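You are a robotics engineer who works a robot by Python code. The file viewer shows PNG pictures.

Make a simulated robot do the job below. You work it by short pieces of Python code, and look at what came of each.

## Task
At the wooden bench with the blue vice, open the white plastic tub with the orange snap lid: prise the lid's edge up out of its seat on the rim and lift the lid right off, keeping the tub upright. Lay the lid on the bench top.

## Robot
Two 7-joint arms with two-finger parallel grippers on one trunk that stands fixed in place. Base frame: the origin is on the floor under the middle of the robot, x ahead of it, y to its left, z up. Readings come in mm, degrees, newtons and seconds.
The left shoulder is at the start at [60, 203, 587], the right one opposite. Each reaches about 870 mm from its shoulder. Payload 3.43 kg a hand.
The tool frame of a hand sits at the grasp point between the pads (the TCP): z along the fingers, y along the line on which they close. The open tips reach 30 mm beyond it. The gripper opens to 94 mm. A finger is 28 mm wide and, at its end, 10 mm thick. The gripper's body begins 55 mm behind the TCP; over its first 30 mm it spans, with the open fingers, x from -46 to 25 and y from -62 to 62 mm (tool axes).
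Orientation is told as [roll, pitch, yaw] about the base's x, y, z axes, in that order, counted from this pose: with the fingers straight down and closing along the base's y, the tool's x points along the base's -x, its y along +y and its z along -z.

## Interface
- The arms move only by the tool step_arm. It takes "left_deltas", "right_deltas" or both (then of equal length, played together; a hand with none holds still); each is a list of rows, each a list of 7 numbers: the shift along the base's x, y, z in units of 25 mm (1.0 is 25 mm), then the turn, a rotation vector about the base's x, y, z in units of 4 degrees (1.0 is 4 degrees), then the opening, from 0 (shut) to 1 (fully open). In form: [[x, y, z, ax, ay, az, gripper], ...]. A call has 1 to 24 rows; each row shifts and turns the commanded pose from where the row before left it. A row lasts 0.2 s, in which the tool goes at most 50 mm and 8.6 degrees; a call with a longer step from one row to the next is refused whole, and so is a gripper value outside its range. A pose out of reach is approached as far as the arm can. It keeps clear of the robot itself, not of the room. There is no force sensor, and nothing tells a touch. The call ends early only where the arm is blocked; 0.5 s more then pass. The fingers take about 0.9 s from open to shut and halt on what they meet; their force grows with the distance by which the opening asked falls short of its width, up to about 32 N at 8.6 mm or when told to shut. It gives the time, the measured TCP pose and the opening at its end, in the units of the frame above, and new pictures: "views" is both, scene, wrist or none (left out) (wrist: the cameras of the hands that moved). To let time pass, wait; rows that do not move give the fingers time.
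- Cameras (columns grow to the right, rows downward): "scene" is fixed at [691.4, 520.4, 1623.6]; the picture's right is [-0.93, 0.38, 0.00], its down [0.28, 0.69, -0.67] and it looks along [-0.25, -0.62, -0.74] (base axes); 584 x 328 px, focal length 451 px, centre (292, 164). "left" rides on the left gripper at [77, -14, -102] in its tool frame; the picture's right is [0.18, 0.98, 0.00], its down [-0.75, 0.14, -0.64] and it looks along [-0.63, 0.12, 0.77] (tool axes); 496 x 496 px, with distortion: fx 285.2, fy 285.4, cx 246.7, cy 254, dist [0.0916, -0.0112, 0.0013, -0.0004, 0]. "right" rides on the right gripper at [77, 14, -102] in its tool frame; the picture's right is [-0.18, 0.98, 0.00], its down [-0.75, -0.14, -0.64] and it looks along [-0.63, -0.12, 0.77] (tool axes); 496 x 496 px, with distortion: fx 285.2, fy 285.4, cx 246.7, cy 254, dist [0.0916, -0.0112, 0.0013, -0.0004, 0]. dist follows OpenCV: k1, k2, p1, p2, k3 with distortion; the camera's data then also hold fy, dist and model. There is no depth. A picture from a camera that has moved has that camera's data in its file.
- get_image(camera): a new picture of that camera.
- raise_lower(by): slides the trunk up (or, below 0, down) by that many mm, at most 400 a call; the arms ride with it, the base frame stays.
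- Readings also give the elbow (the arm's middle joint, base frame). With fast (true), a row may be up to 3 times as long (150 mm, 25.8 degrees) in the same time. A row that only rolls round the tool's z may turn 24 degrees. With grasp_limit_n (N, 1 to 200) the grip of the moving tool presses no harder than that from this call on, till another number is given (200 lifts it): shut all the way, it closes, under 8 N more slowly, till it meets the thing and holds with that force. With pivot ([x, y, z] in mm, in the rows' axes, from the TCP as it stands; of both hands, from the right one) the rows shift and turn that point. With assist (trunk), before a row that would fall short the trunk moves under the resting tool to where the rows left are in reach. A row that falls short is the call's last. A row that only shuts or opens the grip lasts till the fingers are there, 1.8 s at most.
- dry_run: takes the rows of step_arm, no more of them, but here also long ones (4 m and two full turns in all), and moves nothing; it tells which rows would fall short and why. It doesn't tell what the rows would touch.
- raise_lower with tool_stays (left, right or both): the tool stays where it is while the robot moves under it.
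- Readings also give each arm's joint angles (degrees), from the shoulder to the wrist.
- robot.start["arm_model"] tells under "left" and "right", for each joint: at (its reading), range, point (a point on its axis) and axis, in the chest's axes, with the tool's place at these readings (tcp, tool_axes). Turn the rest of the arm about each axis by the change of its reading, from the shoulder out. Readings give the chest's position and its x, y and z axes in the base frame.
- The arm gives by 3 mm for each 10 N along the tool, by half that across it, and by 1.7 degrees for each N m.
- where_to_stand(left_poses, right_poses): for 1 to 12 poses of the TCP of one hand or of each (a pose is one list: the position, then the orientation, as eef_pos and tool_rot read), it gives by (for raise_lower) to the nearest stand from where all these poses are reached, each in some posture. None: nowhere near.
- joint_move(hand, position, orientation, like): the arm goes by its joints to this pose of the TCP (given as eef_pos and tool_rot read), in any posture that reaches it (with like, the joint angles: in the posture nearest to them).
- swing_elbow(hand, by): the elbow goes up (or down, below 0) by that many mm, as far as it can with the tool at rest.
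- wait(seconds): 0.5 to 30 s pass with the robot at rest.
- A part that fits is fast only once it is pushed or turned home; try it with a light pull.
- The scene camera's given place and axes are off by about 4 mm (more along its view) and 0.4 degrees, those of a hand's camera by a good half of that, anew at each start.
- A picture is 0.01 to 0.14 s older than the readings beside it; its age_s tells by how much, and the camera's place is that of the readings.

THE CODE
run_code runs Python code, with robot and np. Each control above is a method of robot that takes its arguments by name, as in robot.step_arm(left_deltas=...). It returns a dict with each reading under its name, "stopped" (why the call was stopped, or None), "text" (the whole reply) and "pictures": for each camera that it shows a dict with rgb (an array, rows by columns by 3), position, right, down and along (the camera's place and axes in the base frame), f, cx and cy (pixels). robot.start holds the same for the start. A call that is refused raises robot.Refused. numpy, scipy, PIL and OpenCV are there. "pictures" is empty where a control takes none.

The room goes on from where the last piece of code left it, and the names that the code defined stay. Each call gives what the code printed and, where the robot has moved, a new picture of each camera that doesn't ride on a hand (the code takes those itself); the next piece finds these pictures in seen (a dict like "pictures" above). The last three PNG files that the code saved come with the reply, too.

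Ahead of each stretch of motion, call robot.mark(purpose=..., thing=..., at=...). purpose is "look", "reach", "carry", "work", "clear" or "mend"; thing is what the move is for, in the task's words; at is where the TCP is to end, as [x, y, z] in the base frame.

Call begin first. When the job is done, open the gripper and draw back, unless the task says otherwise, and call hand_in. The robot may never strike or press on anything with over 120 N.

Request:
begin()

```text
The code runs in /workdir/runs/start0.
t: 0.0
left_eef_pos: [321.0, 203.2, 871.8]
left_tool_rot: [0.0, 0.1, 0.0]
left_finger_gap: 93.9
left_joint angles: [5.4, -5.0, 34.3, 79.2, -16.1, 113.9, 23.1]
left_elbow: [61.4, 301.8, 917.8]
right_eef_pos: [423.7, -202.4, 857.0]
right_tool_rot: [0.1, -0.1, 0.0]
right_finger_gap: 94.0
right_joint angles: [-46.6, 12.3, -29.8, 63.6, -14.0, 111.0, 12.6]
right_elbow: [144.6, -257.9, 916.9]
trunk travel left (down, up): [-142.0, 108.0]
chest position: [2.3, -0.0, 585.1]
chest axes: [[1.0, 0.0, -0.0016], [0.0, 1.0, -0.0001], [0.0016, 0.0001, 1.0]]
at 0 s; pictures: scene
```

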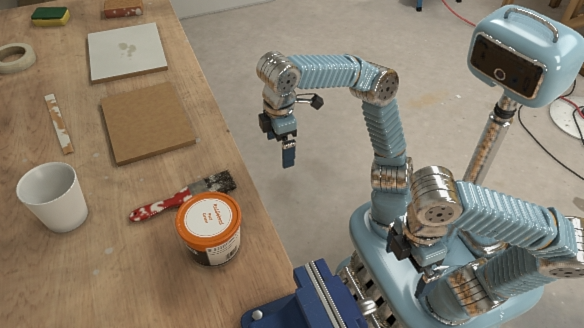

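```python
from PIL import Image
import cv2, json
print(robot.start.keys())
print(robot.start['text'])
print(robot.start['arm_model'])
def save(p,name,scale=2,crop=None):
    im=Image.fromarray(p['rgb'])
    if crop: im=im.crop(crop)
    im=im.resize((int(im.width*scale),int(im.height*scale)),Image.LANCZOS); im.save(name)
S=robot.get_image(camera='scene')['pictures']['scene']
L=robot.get_image(camera='left')['pictures']['left']
R=robot.get_image(camera='right')['pictures']['right']
for p in (S,L,R): print({k:v for k,v in p.items() if k!='rgb'})
save(S,'s.png',3);save(L,'l.png');save(R,'r.png')
```

```text
dict_keys(['stopped', 'text', 't', 'left_eef_pos', 'left_tool_rot', 'left_finger_gap', 'left_joint angles', 'left_elbow', 'right_eef_pos', 'right_tool_rot', 'right_finger_gap', 'right_joint angles', 'right_elbow', 'trunk travel left (down, up)', 'chest position', 'chest axes', 'pictures', 'arm_model'])
t: 0.0
left_eef_pos: [321.0, 203.2, 871.8]
left_tool_rot: [0.0, 0.1, 0.0]
left_finger_gap: 93.9
left_joint angles: [5.4, -5.0, 34.3, 79.2, -16.1, 113.9, 23.1]
left_elbow: [61.4, 301.8, 917.8]
right_eef_pos: [423.7, -202.4, 857.0]
right_tool_rot: [0.1, -0.1, 0.0]
right_finger_gap: 94.0
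right_joint angles: [-46.6, 12.3, -29.8, 63.6, -14.0, 111.0, 12.6]
right_elbow: [144.6, -257.9, 916.9]
trunk travel left (down, up): [-142.0, 108.0]
chest position: [2.3, -0.0, 585.1]
chest axes: [[1.0, 0.0, -0.0016], [0.0, 1.0, -0.0001], [0.0016, 0.0001, 1.0]]
{'left': {'at': [5.43, -5.03, 34.3, 79.24, -16.13, 113.86, 23.12], 'range': [[-129.0, 129.0], [-84.0, 118.0], [-147.0, 147.0], [2.0, 147.0], [-164.0, 164.0], [-115.0, 115.0], [-172.0, 172.0]], 'point': [[59.3, 147.3, -150.9], [59.1, 202.7, 1.2], [49.9, 237.1, 97.8], [60.4, 301.6, 331.9], [136.5, 280.1, 405.1], [317.5, 202.7, 492.6], [317.6, 202.7, 422.6]], 'axis': [[-0.0015, 0.3428, 0.9394], [-0.094, 0.9352, -0.3414], [0.0888, -0.3337, -0.9385], [0.4811, 0.8394, -0.2529], [-0.8402, 0.3592, -0.4062], [0.3927, 0.9197, 0.001], [-0.0022, -0.0001, 1.0]], 'slides': [False, False, False, False, False, False, False], 'tcp': [317.9, 202.7, 287.6], 'tool_axes': [[-1.0, 0.0001, -0.0022], [0.0001, 1.0, 0.0001], [0.0022, 0.0001, -1.0]]}, 'right': {'at': [-46.6, 12.34, -29.76, 63.6, -14.04, 111.03, 12.63], 'range': [[-129.0, 129.0], [-84.0, 118.0], [-147.0, 147.0], [2.0, 147.0], [-164.0, 164.0], [-115.0, 115.0], [-172.0, 172.0]], 'point': [[59.3, -147.4, -150.9], [59.1, -202.9, 1.1], [74.0, -222.4, 101.1], [143.4, -256.1, 331.6], [225.0, -246.8, 401.3], [421.0, -202.8, 479.2], [421.2, -202.8, 409.2]], 'axis': [[0.0015, 0.343, -0.9393], [-0.7269, 0.6454, 0.2345], [0.1453, -0.1893, 0.9711], [-0.2979, 0.9276, 0.2254], [0.9097, 0.2043, 0.3617], [-0.2188, 0.9758, -0.0008], [0.0032, -0.0001, -1.0]], 'slides': [False, False, False, False, False, False, False], 'tcp': [421.6, -202.8, 274.2], 'tool_axes': [[-1.0, -0.0002, -0.0032], [-0.0002, 1.0, -0.0001], [0.0032, -0.0001, -1.0]]}}
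{'position': array([ 691.4,  520.4, 1623.6]), 'right': array([-0.9268,  0.3755,  0.    ]), 'down': array([ 0.2779,  0.686 , -0.6725]), 'along': array([-0.2525, -0.6233, -0.7401]), 'f': 450.6, 'cx': 292.0, 'cy': 164.0, 'age_s': 0.099}
{'position': array([243.6, 190.1, 973.7]), 'right': array([-1.837e-01,  9.829e-01,  2.000e-04]), 'down': array([0.754 , 0.1408, 0.6415]), 'along': array([ 0.6306,  0.118 , -0.7671]), 'f': 285.2, 'cx': 246.7, 'cy': 254.0, 'fy': 285.4, 'dist': array([ 0.0916, -0.0112,  0.0013, -0.0004,  0.    ]), 'model': 'radial', 'age_s': 0.028}
{'position': array([ 347.2, -187.8,  958.3]), 'right': array([1.844e-01, 9.828e-01, 2.000e-04]), 'down': array([ 0.7535, -0.1416,  0.642 ]), 'along': array([ 0.6311, -0.1182, -0.7668]), 'f': 285.2, 'cx': 246.7, 'cy': 254.0, 'fy': 285.4, 'dist': array([ 0.0916, -0.0112,  0.0013, -0.0004,  0.    ]), 'model': 'radial', 'age_s': 0.031}
at 0 s; pictures: s.png, l.png, r.png
```

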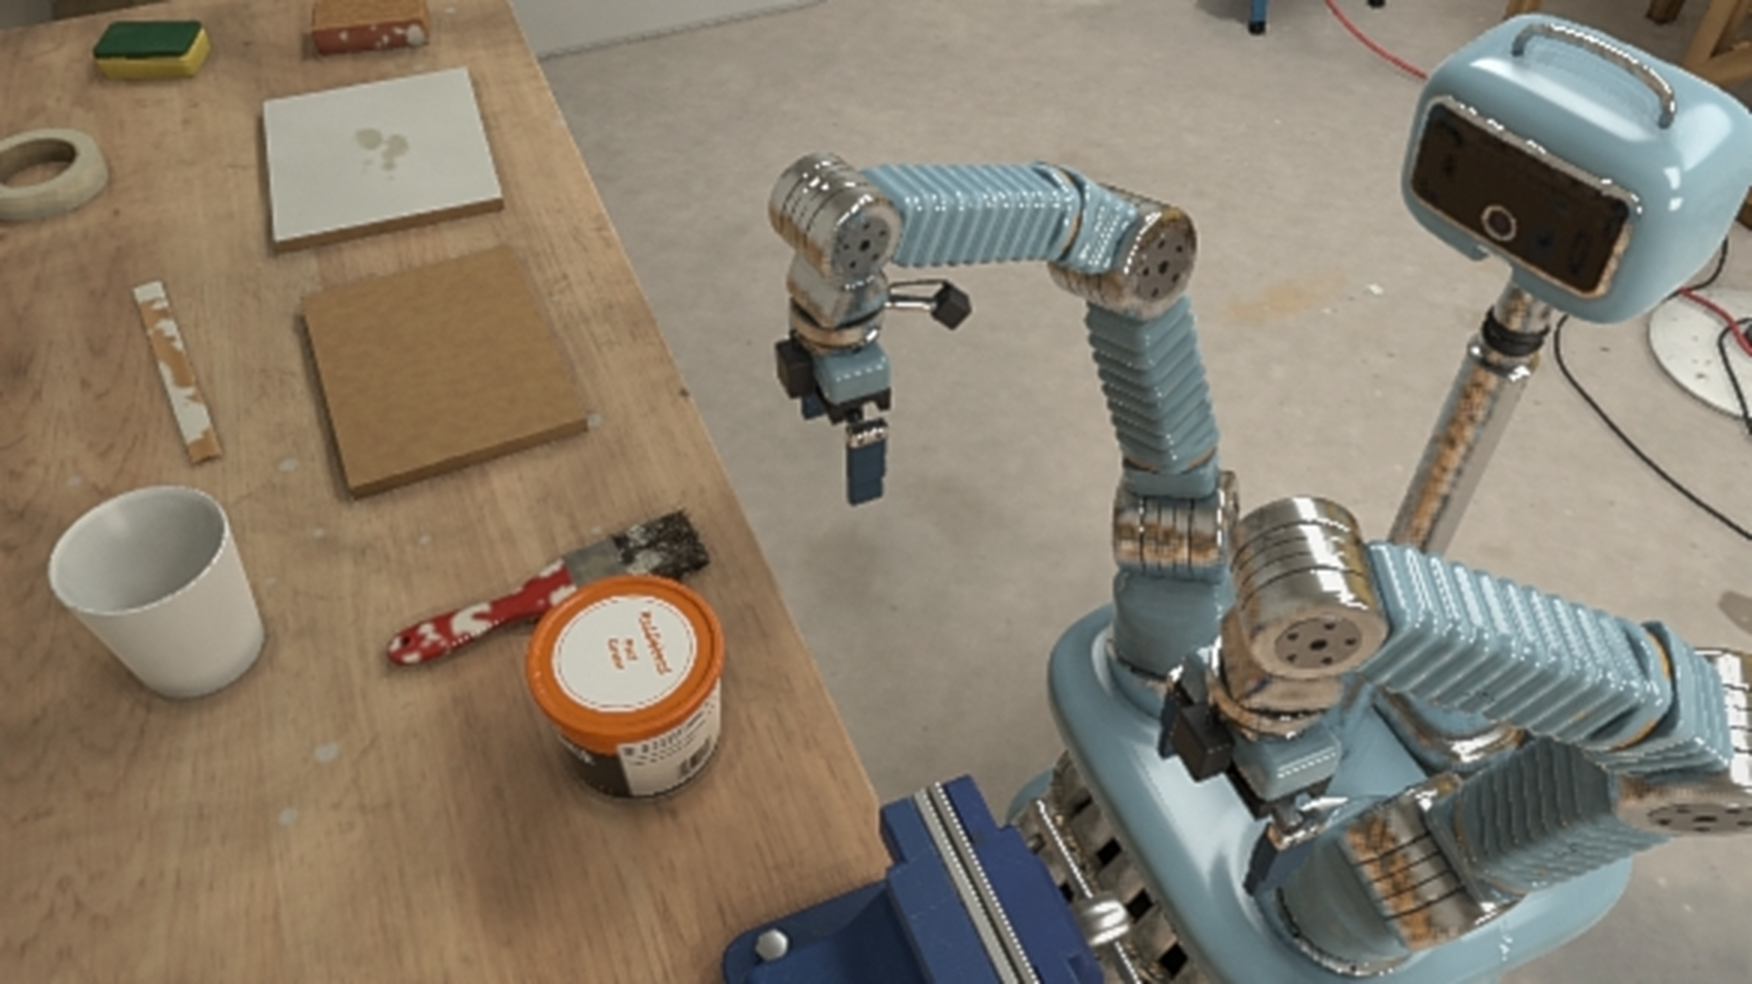

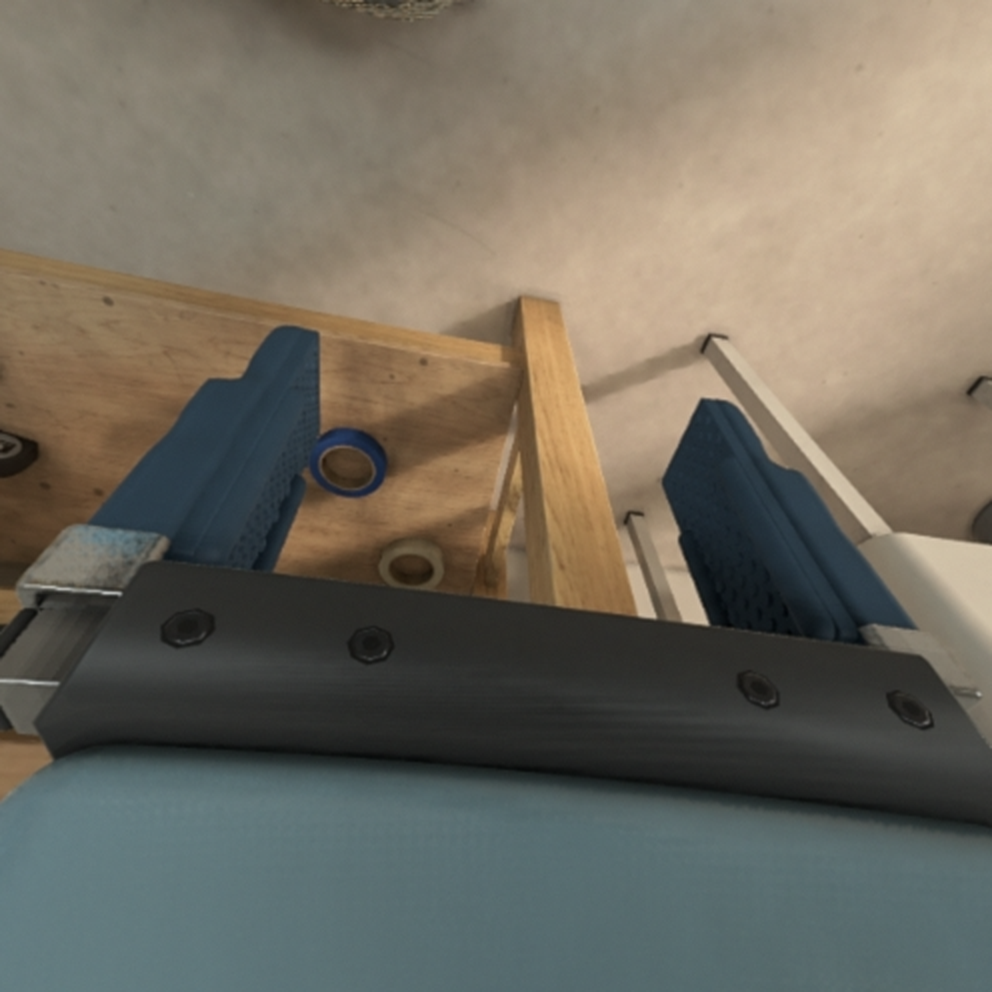

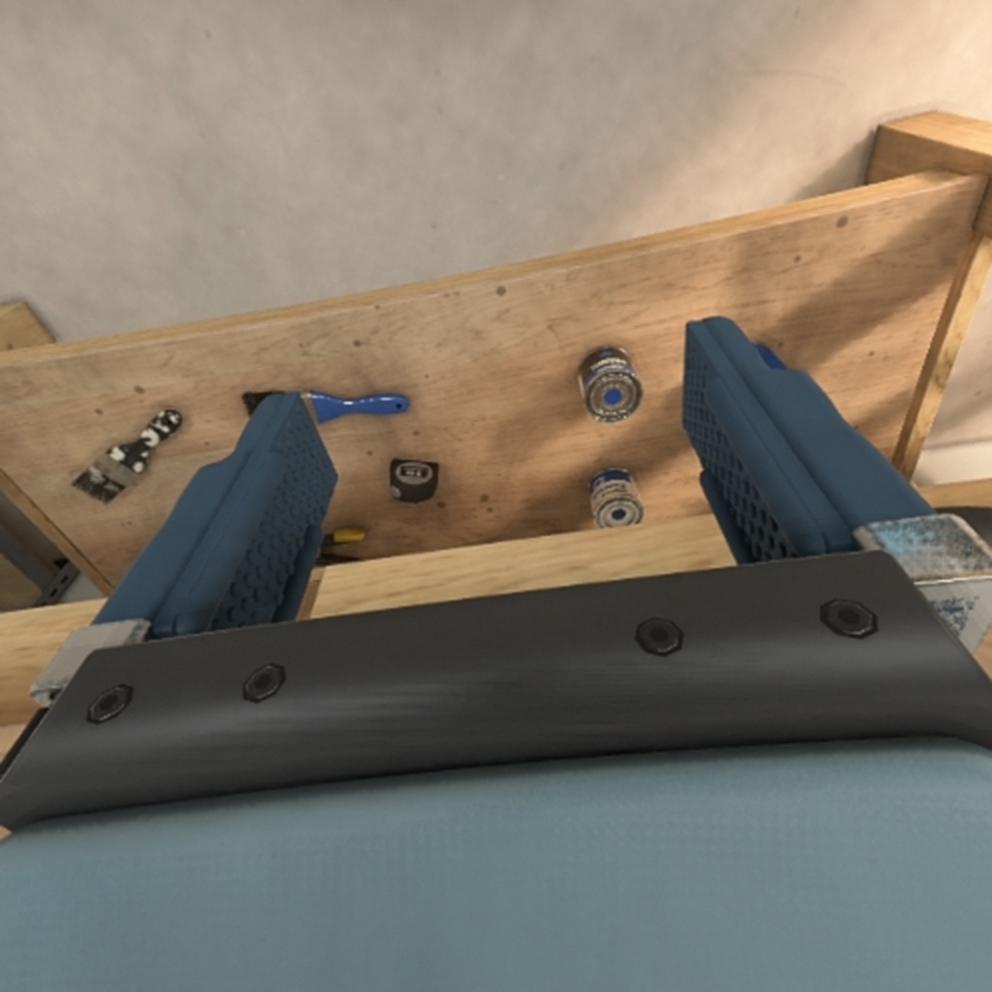

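```python
def ray(p,u,v):
    if 'dist' in p:
        K=np.array([[p['f'],0,p['cx']],[0,p['fy'],p['cy']],[0,0,1.]])
        x,y=cv2.undistortPoints(np.array([[[u,v]]],float),K,np.array(p['dist']))[0,0]
    else: x,y=(u-p['cx'])/p['f'],(v-p['cy'])/p['f']
    d=p['right']*x+p['down']*y+p['along']; return d/np.linalg.norm(d)
def onz(p,u,v,z):
    d=ray(p,u,v); return p['position']+d*(z-p['position'][2])/d[2]
def proj(p,P):
    P=np.atleast_2d(P)-p['position']; c=np.stack([P@p['right'],P@p['down'],P@p['along']],1)
    if 'dist' in p:
        K=np.array([[p['f'],0,p['cx']],[0,p['fy'],p['cy']],[0,0,1.]])
        return cv2.projectPoints(c,np.zeros(3),np.zeros(3),K,np.array(p['dist']))[0][:,0]
    return np.stack([c[:,0]/c[:,2]*p['f']+p['cx'],c[:,1]/c[:,2]*p['f']+p['cy']],1)
imgs=[robot.get_image(camera='scene')['pictures']['scene']['rgb'].astype(float) for i in range(8)]
Sa=dict(S); Sa['rgb']=np.mean(imgs,0).astype(np.uint8)
save(Sa,'s.png',10,(160,175,260,280))
save(Sa,'s2.png',5,(170,200,430,328))
for z in (750,800,850,900):
    print(z,[onz(S,u/3,v/3,z).round() for u,v in [(512,0),(700,430),(875,800),(640,745)]])
```

```text
750 [array([  508., -1198.,   750.]), array([ 513., -346.,  750.]), array([507.,  63., 750.]), array([652., -45., 750.])]
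800 [array([  518., -1099.,   800.]), array([ 524., -297.,  800.]), array([518.,  90., 800.]), array([655., -13., 800.])]
850 [array([  529., -1001.,   850.]), array([ 534., -247.,  850.]), array([528., 116., 850.]), array([657.,  20., 850.])]
900 [array([ 539., -903.,  900.]), array([ 544., -197.,  900.]), array([539., 142., 900.]), array([659.,  52., 900.])]
at 0 s; pictures: s.png, s2.png
```

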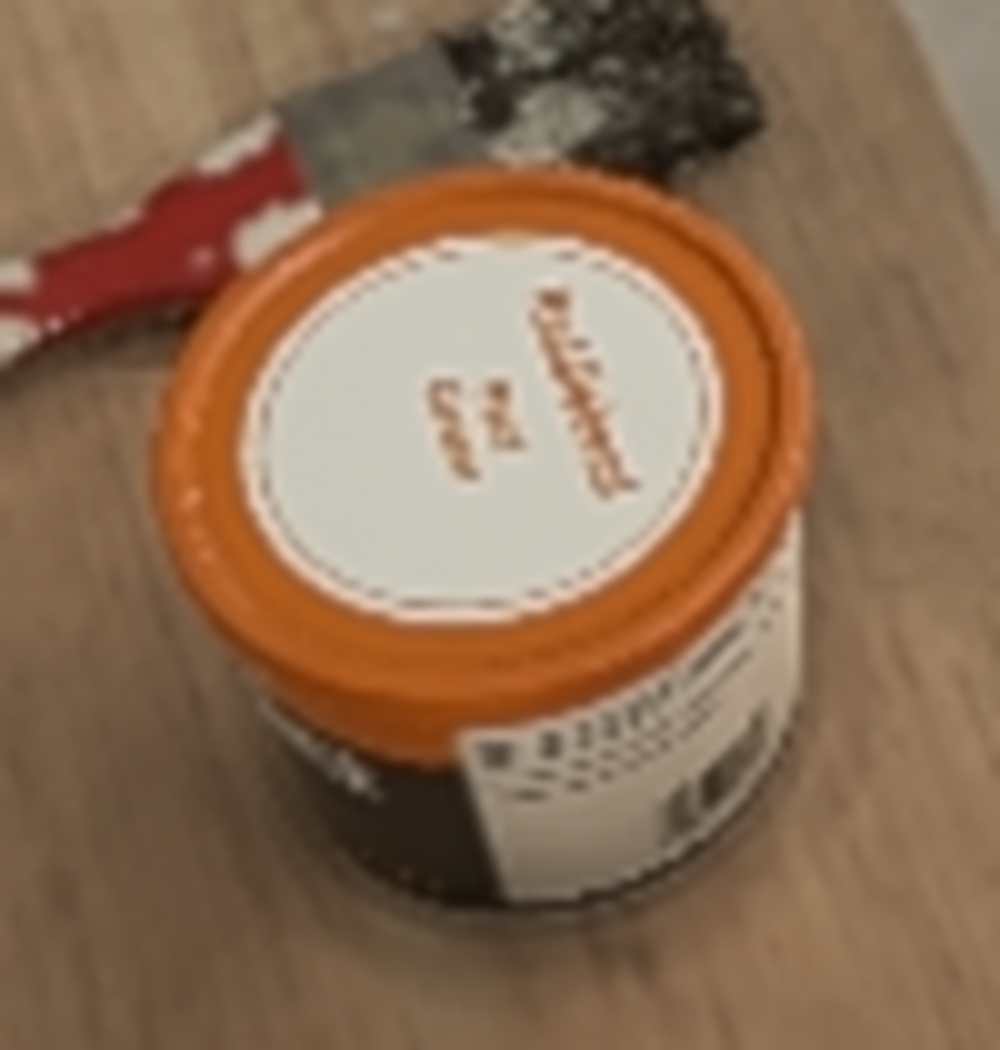

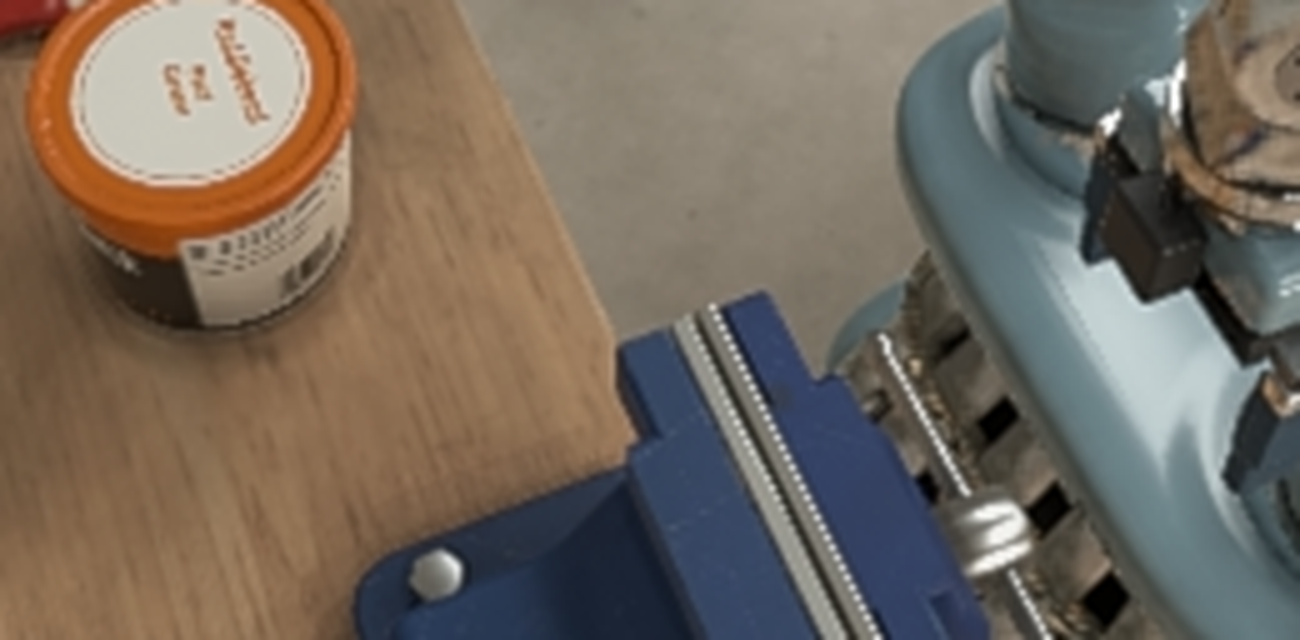

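```python
save(R,'r.png',8,(0,280,100,440)); save(L,'l.png',8,(0,260,100,420))
for p,pts in ((R,[(0,306),(0,362),(8,360),(0,420),(490,243),(490,254)]),(L,[(2,297),(2,368),(18,369)])):
    for u,v in pts:
        d=ray(p,u,v); print(u,v,[(p['position']+d*(x-p['position'][0])/d[0]).round() for x in (510,520,530,540)])
```

```text
0 306 [array([ 510., -440.,  783.]), array([ 520., -456.,  772.]), array([ 530., -471.,  761.]), array([ 540., -487.,  750.])]
0 362 [array([ 510., -398.,  841.]), array([ 520., -411.,  834.]), array([ 530., -424.,  826.]), array([ 540., -437.,  819.])]
8 360 [array([ 510., -392.,  840.]), array([ 520., -405.,  833.]), array([ 530., -418.,  826.]), array([ 540., -430.,  818.])]
0 420 [array([ 510., -368.,  881.]), array([ 520., -379.,  876.]), array([ 530., -390.,  872.]), array([ 540., -401.,  867.])]
490 243 [array([510., -40., 787.]), array([520., -31., 777.]), array([530., -22., 766.]), array([540., -13., 756.])]
490 254 [array([510., -46., 798.]), array([520., -38., 788.]), array([530., -29., 778.]), array([540., -20., 769.])]
2 297 [array([510.,  -8., 770.]), array([520., -15., 763.]), array([530., -23., 755.]), array([540., -30., 747.])]
2 368 [array([510.,  34., 841.]), array([520.,  28., 836.]), array([530.,  23., 831.]), array([540.,  17., 826.])]
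18 369 [array([510.,  46., 841.]), array([520.,  40., 836.]), array([530.,  35., 831.]), array([540.,  30., 826.])]
at 0 s; pictures: r.png, l.png
```

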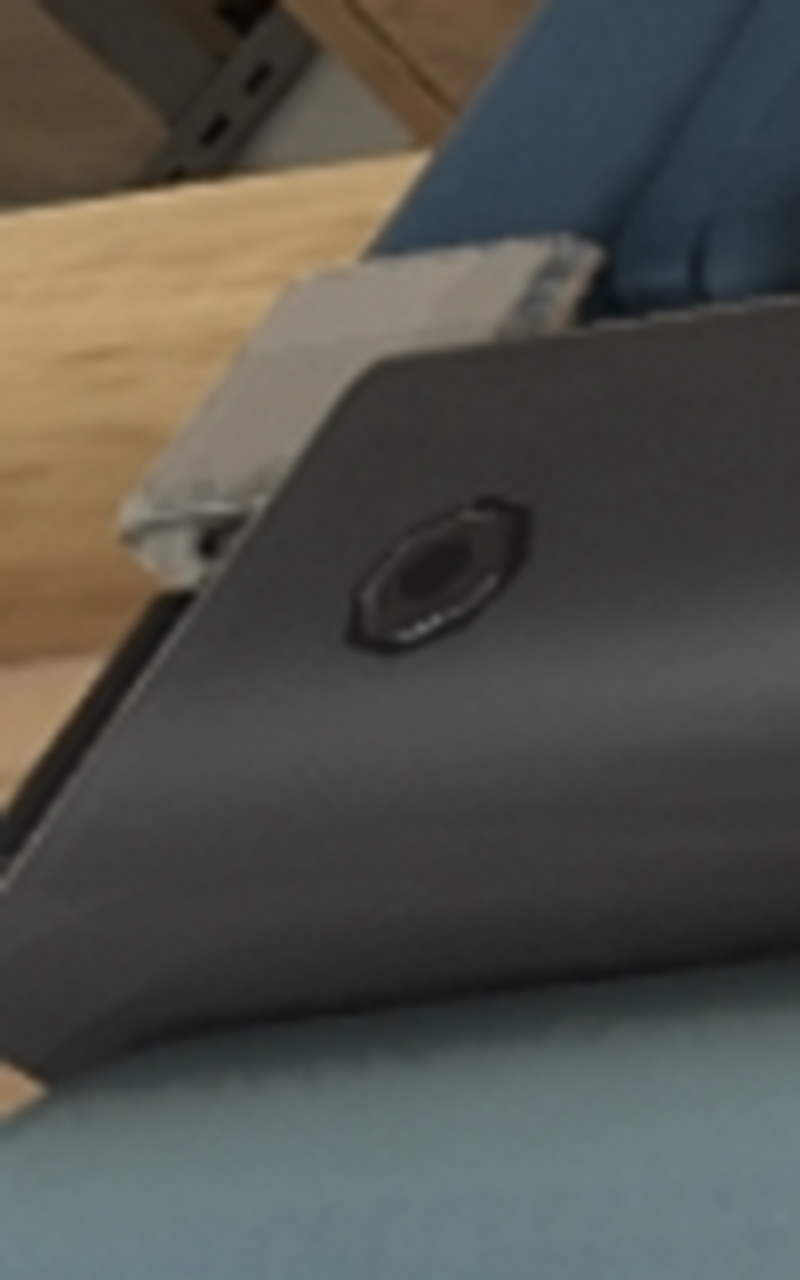

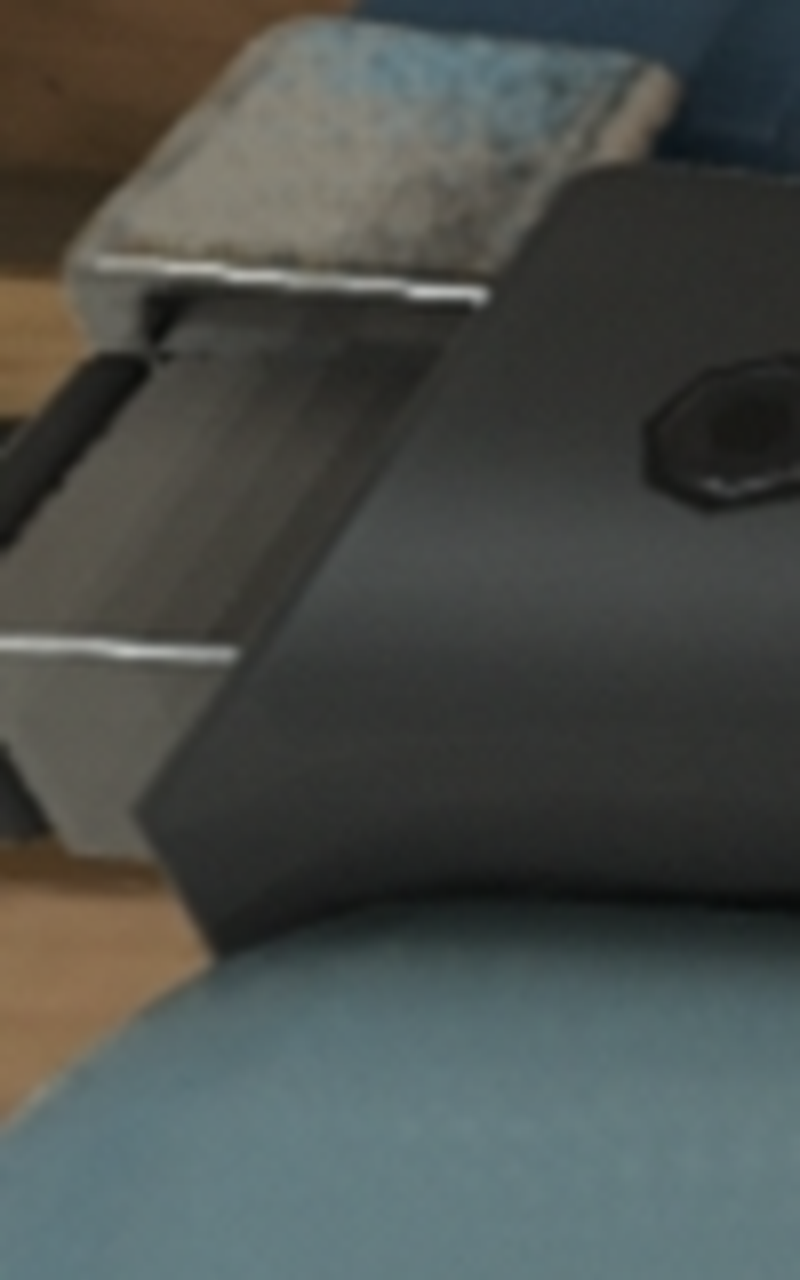

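```python
from scipy.optimize import least_squares
def c2(pts,ox,oy,s): return [(ox+u/s-0.5,oy+v/s-0.5) for u,v in pts]
lid=c2([(152,470),(175,375),(240,275),(330,208),(430,172),(530,163),(640,178),(730,230),(790,310),(815,410),(808,480)],160,175,10)
lab=c2([(240,450),(290,320),(400,248),(520,232),(640,265),(715,360),(720,430),(660,540),(560,605),(450,622),(330,590),(260,520)],160,175,10)
base=c2([(330,860),(400,897),(500,912),(600,900),(700,850),(770,780),(800,700)],160,175,10)
def fitc(P):
    f=lambda q:np.hypot(P[:,0]-q[0],P[:,1]-q[1])-q[2]
    r=least_squares(f,[*P[:,:2].mean(0),50]);return r.x.round(1),np.std(r.fun).round(2)
print('base',fitc(np.array([onz(S,u,v,831) for u,v in base])))
for z in (900,910,920,930,940,950):
    print(z,fitc(np.array([onz(S,u,v,z) for u,v in lid])),fitc(np.array([onz(S,u,v,z) for u,v in lab])))
for n,(u,v,z) in dict(brushend=(390,655,838),brushA=(685,512,838),brushB=(710,565,838),brushmid=(560,580,840),cupbase=(190,650,831),mdf1=(352,497,831),mdf2=(587,430,831),mdf3=(505,245,845),mdf4=(300,297,845),vice1=(880,808,930),vice2=(968,775,930),vicebase=(725,950,840),vicebase2=(885,880,845),stick=(205,460,833)).items():
    print(n,onz(S,u/3,v/3,z).round())
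```

```text
base (array([652.5,  -8.3,  56. ]), np.float64(0.41))
900 (array([649.3, -22. ,  64.6]), np.float64(0.66)) (array([650. , -22.4,  47. ]), np.float64(0.51))
910 (array([649.9, -14.5,  63.7]), np.float64(0.65)) (array([650.6, -14.9,  46.3]), np.float64(0.5))
920 (array([650.4,  -7. ,  62.8]), np.float64(0.64)) (array([651.2,  -7.4,  45.7]), np.float64(0.49))
930 (array([6.51e+02, 5.00e-01, 6.19e+01]), np.float64(0.63)) (array([6.517e+02, 1.000e-01, 4.510e+01]), np.float64(0.49))
940 (array([651.6,   8. ,  61. ]), np.float64(0.62)) (array([652.3,   7.6,  44.4]), np.float64(0.48))
950 (array([652.2,  15.5,  60.1]), np.float64(0.61)) (array([652.9,  15.1,  43.8]), np.float64(0.47))
brushend [ 801. -126.  838.]
brushA [ 568. -177.  838.]
brushB [ 566. -119.  838.]
brushmid [ 674. -146.  840.]
cupbase [ 934. -190.  831.]
mdf1 [ 806. -298.  831.]
mdf2 [ 616. -301.  831.]
mdf3 [ 630. -554.  845.]
mdf4 [ 815. -548.  845.]
vice1 [544. 163. 930.]
vice2 [489. 163. 930.]
vicebase [647. 170. 840.]
vicebase2 [542. 167. 845.]
stick [ 911. -381.  833.]
at 0 s; pictures: none, as the robot has not moved
```

```python
from scipy.spatial.transform import Rotation as Rot, Slerp
R0=np.diag([-1.,1,-1])
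def rpy2R(r): return Rot.from_euler('xyz',r,degrees=True).as_matrix()@R0
def R2rpy(M): return Rot.from_matrix(M@R0.T).as_euler('xyz',degrees=True)
def dirv(az,tilt):
    a,t=np.radians([az,tilt]); return np.array([np.cos(a)*np.cos(t),np.sin(a)*np.cos(t),-np.sin(t)])
def RL(az,tilt):   # closing horizontal, camera below
    z=dirv(az,tilt); y=np.array([-np.sin(np.radians(az)),np.cos(np.radians(az)),0]); return np.stack([np.cross(y,z),y,z],1)
def RR(az,tilt):   # closing vertical, camera to the left
    z=dirv(az,tilt); x=np.array([-np.sin(np.radians(az)),np.cos(np.radians(az)),0]); return np.stack([x,np.cross(z,x),z],1)
cmd={h:[np.array(robot.start[h+'_eef_pos'],float),rpy2R(robot.start[h+'_tool_rot']),1.0] for h in('left','right')}
def rows_from(start,poses):
    p,M,g=start; out=[]
    for q,N,gg in poses:
        out.append([*((np.array(q)-p)/25),*(Rot.from_matrix(N@M.T).as_rotvec(degrees=True)/4),float(gg)]); p,M=np.array(q),N
    return [[float(v) for v in r] for r in out]
def seg(start,q,N,g,n,via=None,ease=True):
    p,M,g0=start; q=np.array(q,float); rv=Rot.from_matrix(N@M.T).as_rotvec(); out=[]
    for i in range(1,n+1):
        s=i/n
        if ease: s=0.5*s+0.5*(0.5-0.5*np.cos(np.pi*s))
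        pp=p+(q-p)*s if via is None else (1-s)**2*p+2*s*(1-s)*np.array(via)+s*s*q
        out.append([pp,Rot.from_rotvec(rv*s).as_matrix()@M,g0+(g-g0)*s])
    return out
last=None
def go(left=None,right=None,dry=False,**kw):
    global last
    a={}
    if left: a['left_deltas']=rows_from(cmd['left'],left)
    if right: a['right_deltas']=rows_from(cmd['right'],right)
    if dry: return robot.dry_run(**a)
    r=robot.step_arm(**a,**kw); last=r
    if left: cmd['left']=list(left[-1])
    if right: cmd['right']=list(right[-1])
    print(r['text'])
    for h in('left','right'):
        if h+'_eef_pos' in r:
            print(h,'err',(np.array(r[h+'_eef_pos'])-cmd[h][0]).round(1),Rot.from_matrix(rpy2R(r[h+'_tool_rot'])@cmd[h][1].T).as_rotvec(degrees=True).round(1))
    return r
C=np.array([651.,-7,0])
def at(az,r,z): return C-dirv(az,0)*r+[0,0,z]
for z in (850,880,910): print('vice handle',z,[onz(S,u/3,v/3,z).round() for u,v in[(1035,800),(1095,920),(1125,915),(1145,984)]])
pl=seg(cmd['left'],at(-15,165,895),RL(-15,10),1,16,via=[370,50,900])
pr=seg(cmd['right'],at(48,165,918),RR(48,0),0.5,16,via=[470,-185,915])
print(go(pl,pr,dry=True)['text'])
def P(q,N): return [*map(float,q),*map(float,R2rpy(N))]
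print(robot.where_to_stand(left_poses=[P(at(-15,165,895),RL(-15,10)),P(at(-15,60,856),RL(-15,10))],right_poses=[P(at(48,165,918),RR(48,0)),P(at(48,90,914),RR(48,0)),P(at(48,90,960),RR(48,-20)),P([727,-83,860],RR(45,25)),P([640,-226,860],RR(0,25))])['text'])
```

```text
vice handle 850 [array([433., 154., 850.]), array([436., 240., 850.]), array([418., 244., 850.]), array([428., 286., 850.])]
vice handle 880 [array([443., 168., 880.]), array([446., 251., 880.]), array([428., 255., 880.]), array([438., 295., 880.])]
vice handle 910 [array([453., 183., 910.]), array([456., 262., 910.]), array([439., 266., 910.]), array([448., 304., 910.])]
every row is in reach
by: 100.0
at 0 s; pictures: scene
```

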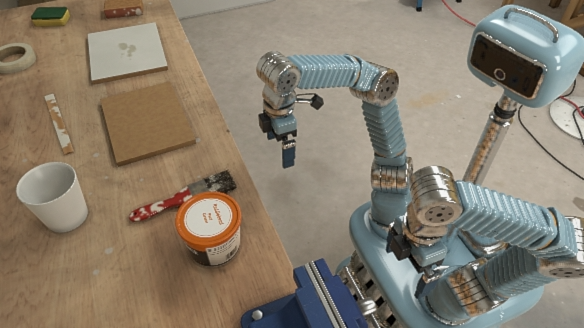

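```python
for q,N in [(at(-15,165,895),RL(-15,10)),(at(-15,60,856),RL(-15,10))]:
    print('L',q.round(),robot.where_to_stand(left_poses=[P(q,N)])['text'])
for q,N in [(at(48,165,918),RR(48,0)),(at(48,90,914),RR(48,0)),(at(48,90,960),RR(48,-20)),([727,-83,860],RR(45,25)),([640,-226,860],RR(0,25))]:
    print('R',np.round(q),robot.where_to_stand(right_poses=[P(q,N)])['text'])
AM=robot.start['arm_model']
def fk(h,q,chest=np.array([2.3,0,585.1])):
    m=AM[h]; T=np.eye(4); pts=[]
    for i in range(7):
        a=np.array(m['axis'][i]);a/=np.linalg.norm(a);p=np.array(m['point'][i]); pts.append(T[:3,:3]@p+T[:3,3]+chest)
        Rm=Rot.from_rotvec(a*np.radians(q[i]-m['at'][i])).as_matrix(); A=np.eye(4);A[:3,:3]=Rm;A[:3,3]=p-Rm@p; T=T@A
    return T[:3,:3]@np.array(m['tcp'])+T[:3,3]+chest, T[:3,:3]@np.array(m['tool_axes']).T, pts
def ik(h,q0,p,M,chest=np.array([2.3,0,585.1])):
    rg=np.array(AM[h]['range'])
    def f(q):
        a,B,_=fk(h,q,chest); return np.r_[a-p,Rot.from_matrix(B@M.T).as_rotvec()*300,(q-q0)*0.03]
    r=least_squares(f,np.clip(q0,rg[:,0]+.1,rg[:,1]-.1),bounds=(rg[:,0],rg[:,1])); return r.x,np.abs(r.fun[:6]).max()
for h,path in(('left',pl),('right',pr)):
    q=np.array(AM[h]['at'])
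    for i,(p,M,g) in enumerate(path):
        q,e=ik(h,q,p,M)
        if i%3==0: pts=fk(h,q)[2]; print(h,i,q.round(),round(e,1),'tcp',p.round(),'elbow',pts[3].round(),'wrist',pts[5].round())
```

```text
L [492.  36. 895.] by: 0.0
L [593.   9. 856.] by: 0.0
R [ 541. -130.  918.] by: 0.0
R [591. -74. 914.] by: 0.0
R [591. -74. 960.] by: 0.0
R [727 -83 860] by: 100.0
R [ 640 -226  860] by: 0.0
left 0 [  5.  -5.  35.  80. -16. 111.  24.] 0.0 tcp [325. 192. 874.] elbow [ 61. 301. 917.] wrist [ 315.  194. 1079.]
left 3 [  2.  -6.  39.  83. -20.  99.  29.] 0.0 tcp [343. 148. 882.] elbow [ 53. 299. 918.] wrist [ 288.  156. 1079.]
left 6 [ -1.  -8.  43.  89. -26.  81.  33.] 0.0 tcp [375.  99. 890.] elbow [ 41. 298. 918.] wrist [ 263.  119. 1060.]
left 9 [ -0.  -9.  44.  98. -37.  57.  40.] 0.0 tcp [417.  62. 895.] elbow [ 32. 297. 917.] wrist [ 257.   95. 1019.]
left 12 [  4.  -9.  47. 107. -57.  36.  54.] 0.0 tcp [460.  42. 896.] elbow [ 36. 294. 918.] wrist [274.  87. 969.]
left 15 [  9.  -6.  49. 111. -87.  27.  80.] 0.0 tcp [492.  36. 895.] elbow [ 53. 293. 919.] wrist [297.  88. 931.]
right 0 [-46.  12. -30.  63. -11. 110.  14.] 0.0 tcp [ 427. -201.  861.] elbow [ 145. -259.  916.] wrist [ 422. -212. 1066.]
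right 3 [-42.  10. -31.  62.   0. 103.  18.] 0.0 tcp [ 443. -194.  878.] elbow [ 140. -273.  915.] wrist [ 416. -253. 1073.]
right 6 [-40.   5. -31.  67.  14.  89.  22.] 0.0 tcp [ 467. -181.  896.] elbow [ 122. -295.  913.] wrist [ 407. -294. 1057.]
right 9 [-39.  -0. -32.  80.  29.  67.  22.] 0.0 tcp [ 495. -163.  910.] elbow [  97. -317.  910.] wrist [ 399. -312. 1012.]
right 12 [-40.  -3. -32.  92.  50.  47.  11.] 0.0 tcp [ 522. -144.  916.] elbow [  85. -326.  908.] wrist [ 398. -302.  958.]
right 15 [-41.  -2. -33.  99.  75.  38.  -7.] 0.0 tcp [ 541. -130.  918.] elbow [  88. -324.  908.] wrist [ 403. -282.  918.]
at 0 s; pictures: scene
```

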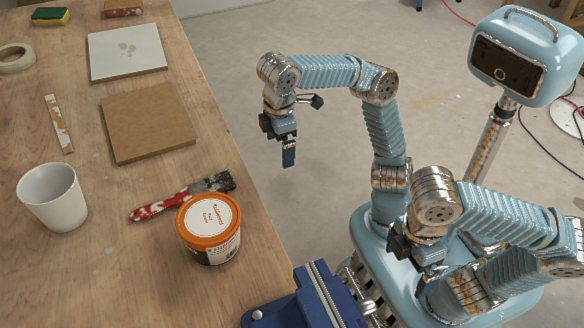

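```python
pl=seg(cmd['left'],at(-15,165,890),RL(-15,10),1,16,via=[355,55,900])
pr=seg(cmd['right'],at(48,165,915),RR(48,0),0.5,16,via=[470,-185,915])
robot.mark(purpose='reach',thing='white plastic tub and its orange snap lid',at=[float(v) for v in pr[-1][0]])
r=go(pl,pr,views='wrist')
def snap(n=1):
    out={}
    for c in('left','right','scene'):
        ps=[robot.get_image(camera=c)['pictures'][c] for i in range(n)]
        d=dict(ps[-1]); d['rgb']=np.mean([p['rgb'] for p in ps],0).round().astype(np.uint8); out[c]=d
    return out
V1=snap(4); save(V1['left'],'l.png');save(V1['right'],'r.png')
```

```text
t: 3.9
left_eef_pos: [449.1, 46.0, 890.9]
left_tool_rot: [-3.6, -66.1, -9.2]
left_finger_gap: 93.9
left_joint angles: [3.5, -10.0, 46.2, 106.5, -51.4, 39.4, 50.5]
left_elbow: [27.6, 295.3, 917.7]
right_eef_pos: [503.6, -162.2, 910.7]
right_tool_rot: [73.0, -2.7, -36.1]
right_finger_gap: 56.1
right_joint angles: [-36.1, -4.7, -29.3, 90.3, 41.1, 52.8, 18.8]
right_elbow: [73.3, -329.8, 903.9]
left joints allow a turn about the tool's z of: [220.0, -190.0]
right joints allow a turn about the tool's z of: [150.0, -190.0]
trunk travel left (down, up): [-141.0, 109.0]
chest position: [1.9, -0.4, 585.1]
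chest axes: [[1.0, 0.0001, -0.0006], [-0.0001, 1.0, 0.0007], [0.0006, -0.0007, 1.0]]
stopped in row 14 (right hand): the arm was blocked; the commanded pose is now the measured one
left err [-42.5  10.3   0.9] [ 1.9 13.8  2.3]
right err [-37.  -32.6  -4.3] [-14.9   8.6   5.5]
at 4 s; pictures: scene, l.png, r.png
```

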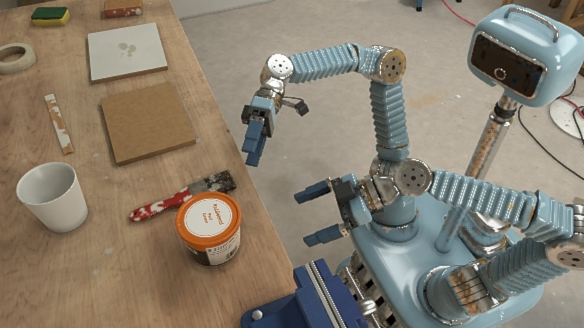

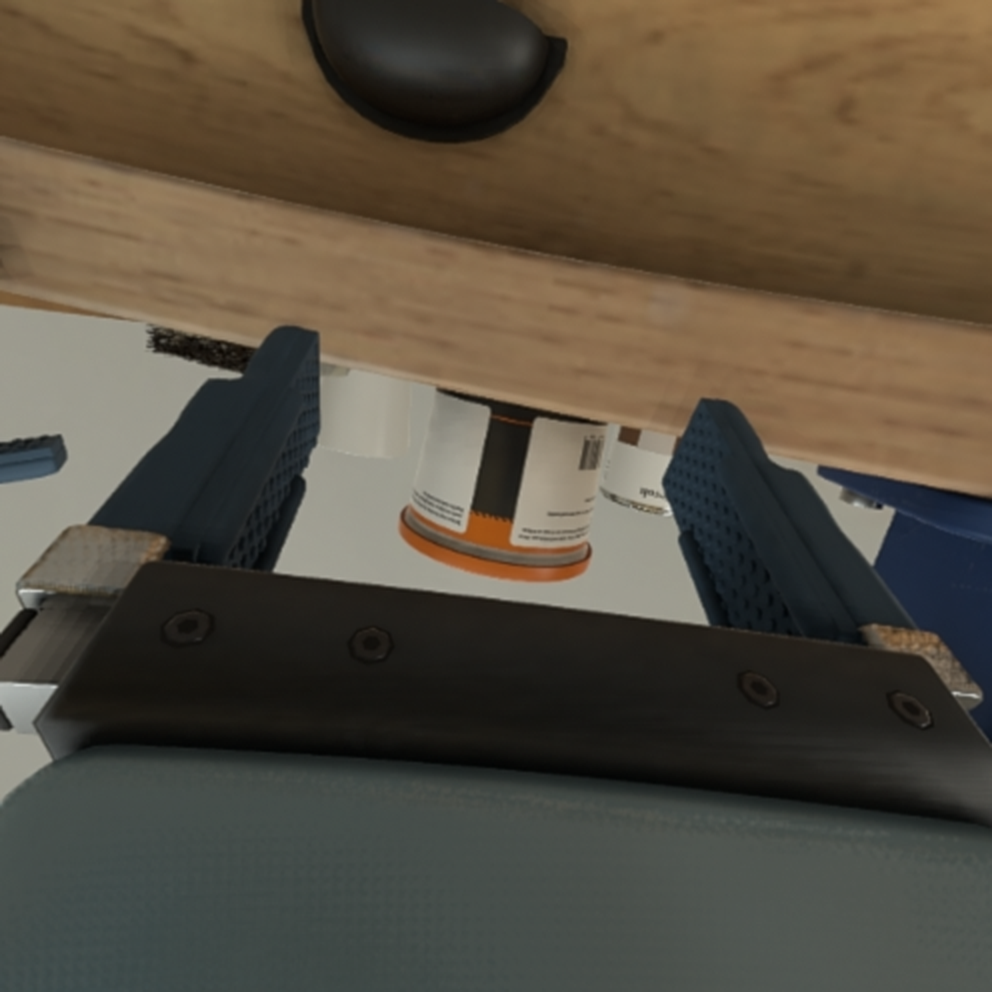

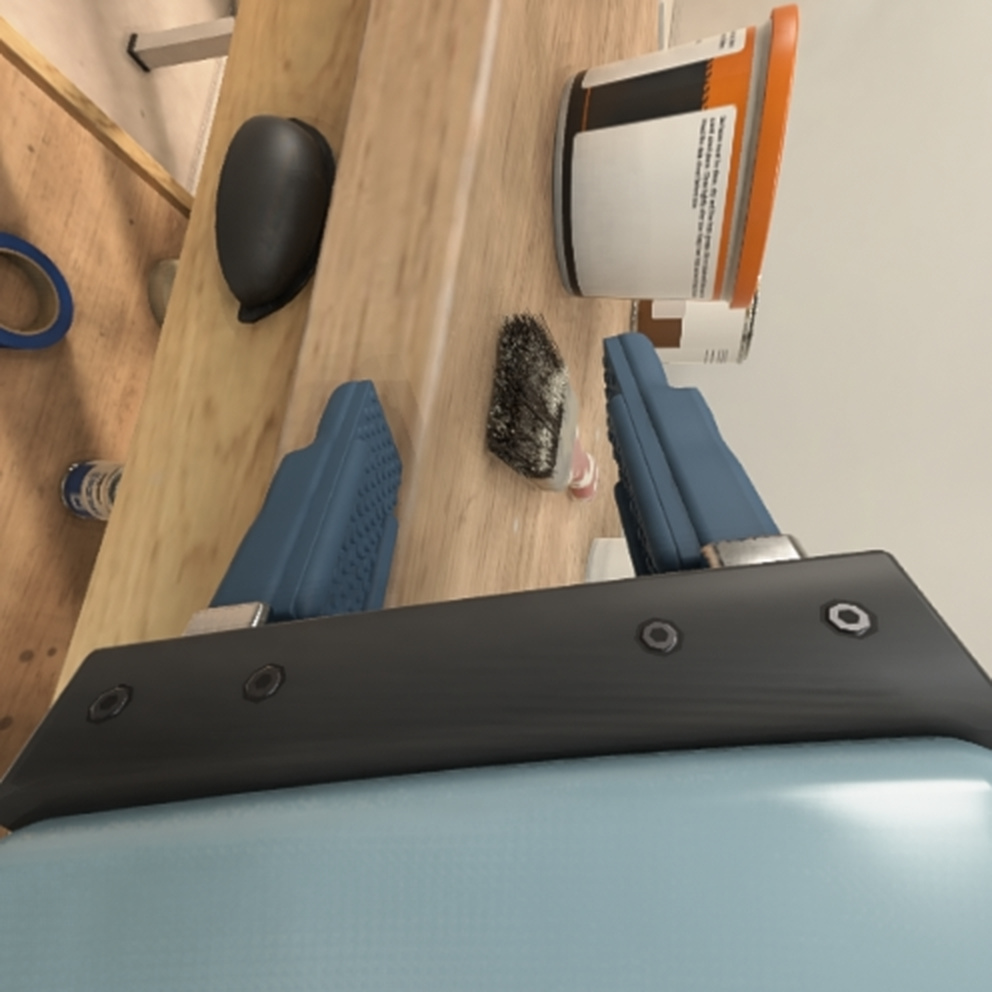

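```python
def sync(r):
    for h in('left','right'): cmd[h]=[np.array(r[h+'_eef_pos'],float),rpy2R(r[h+'_tool_rot']),cmd[h][2]]
sync(r); cmd['right'][2]=56.1/94
for c in('left','right'): print(c,V1[c]['position'])
for p,pts in ((V1['right'],[(497,20),(470,200),(425,440),(365,20),(310,350)]),(V1['left'],[(20,292),(380,372),(640,428),(900,478),(20,143),(640,272)])):
    for u,v in pts:
        d=ray(p,u/2,v/2); print(u,v,[(p['position']+d*(x-p['position'][0])/d[0]).round() for x in (525,530,535,540)])
def rot180(p,name,crop,s):
    im=Image.fromarray(p['rgb']).crop(crop); im.resize((im.width*s,im.height*s),Image.LANCZOS).save(name)
rot180(V1['right'],'r.png',(260,0,420,170),7); rot180(V1['left'],'l.png',(180,180,320,300),8)
save(V1['scene'],'s.png',5,(110,100,400,300))
```

```text
left [322.1  58.6 863.3]
right [ 385.  -191.8  951.7]
497 20 [array([525., -11., 883.]), array([530.,  -4., 880.]), array([535.,   2., 878.]), array([540.,   8., 875.])]
470 200 [array([525., -71., 884.]), array([530., -67., 881.]), array([535., -63., 879.]), array([540., -59., 876.])]
425 440 [array([ 525., -146.,  882.]), array([ 530., -145.,  880.]), array([ 535., -143.,  878.]), array([ 540., -142.,  875.])]
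365 20 [array([525.,  -2., 835.]), array([530.,   5., 831.]), array([535.,  12., 826.]), array([540.,  18., 822.])]
310 350 [array([ 525., -120.,  839.]), array([ 530., -117.,  835.]), array([ 535., -115.,  831.]), array([ 540., -112.,  827.])]
20 292 [array([ 525., -141.,  879.]), array([ 530., -146.,  880.]), array([ 535., -151.,  880.]), array([ 540., -156.,  881.])]
380 372 [array([525.,  -9., 879.]), array([530., -10., 879.]), array([535., -12., 880.]), array([540., -14., 880.])]
640 428 [array([525.,  85., 879.]), array([530.,  85., 880.]), array([535.,  86., 880.]), array([540.,  87., 880.])]
900 478 [array([525., 167., 879.]), array([530., 170., 879.]), array([535., 172., 879.]), array([540., 175., 880.])]
20 143 [array([ 525., -138.,  832.]), array([ 530., -143.,  831.]), array([ 535., -147.,  831.]), array([ 540., -152.,  830.])]
640 272 [array([525.,  72., 832.]), array([530.,  72., 831.]), array([535.,  72., 830.]), array([540.,  73., 829.])]
at 4 s; pictures: r.png, l.png, s.png
```

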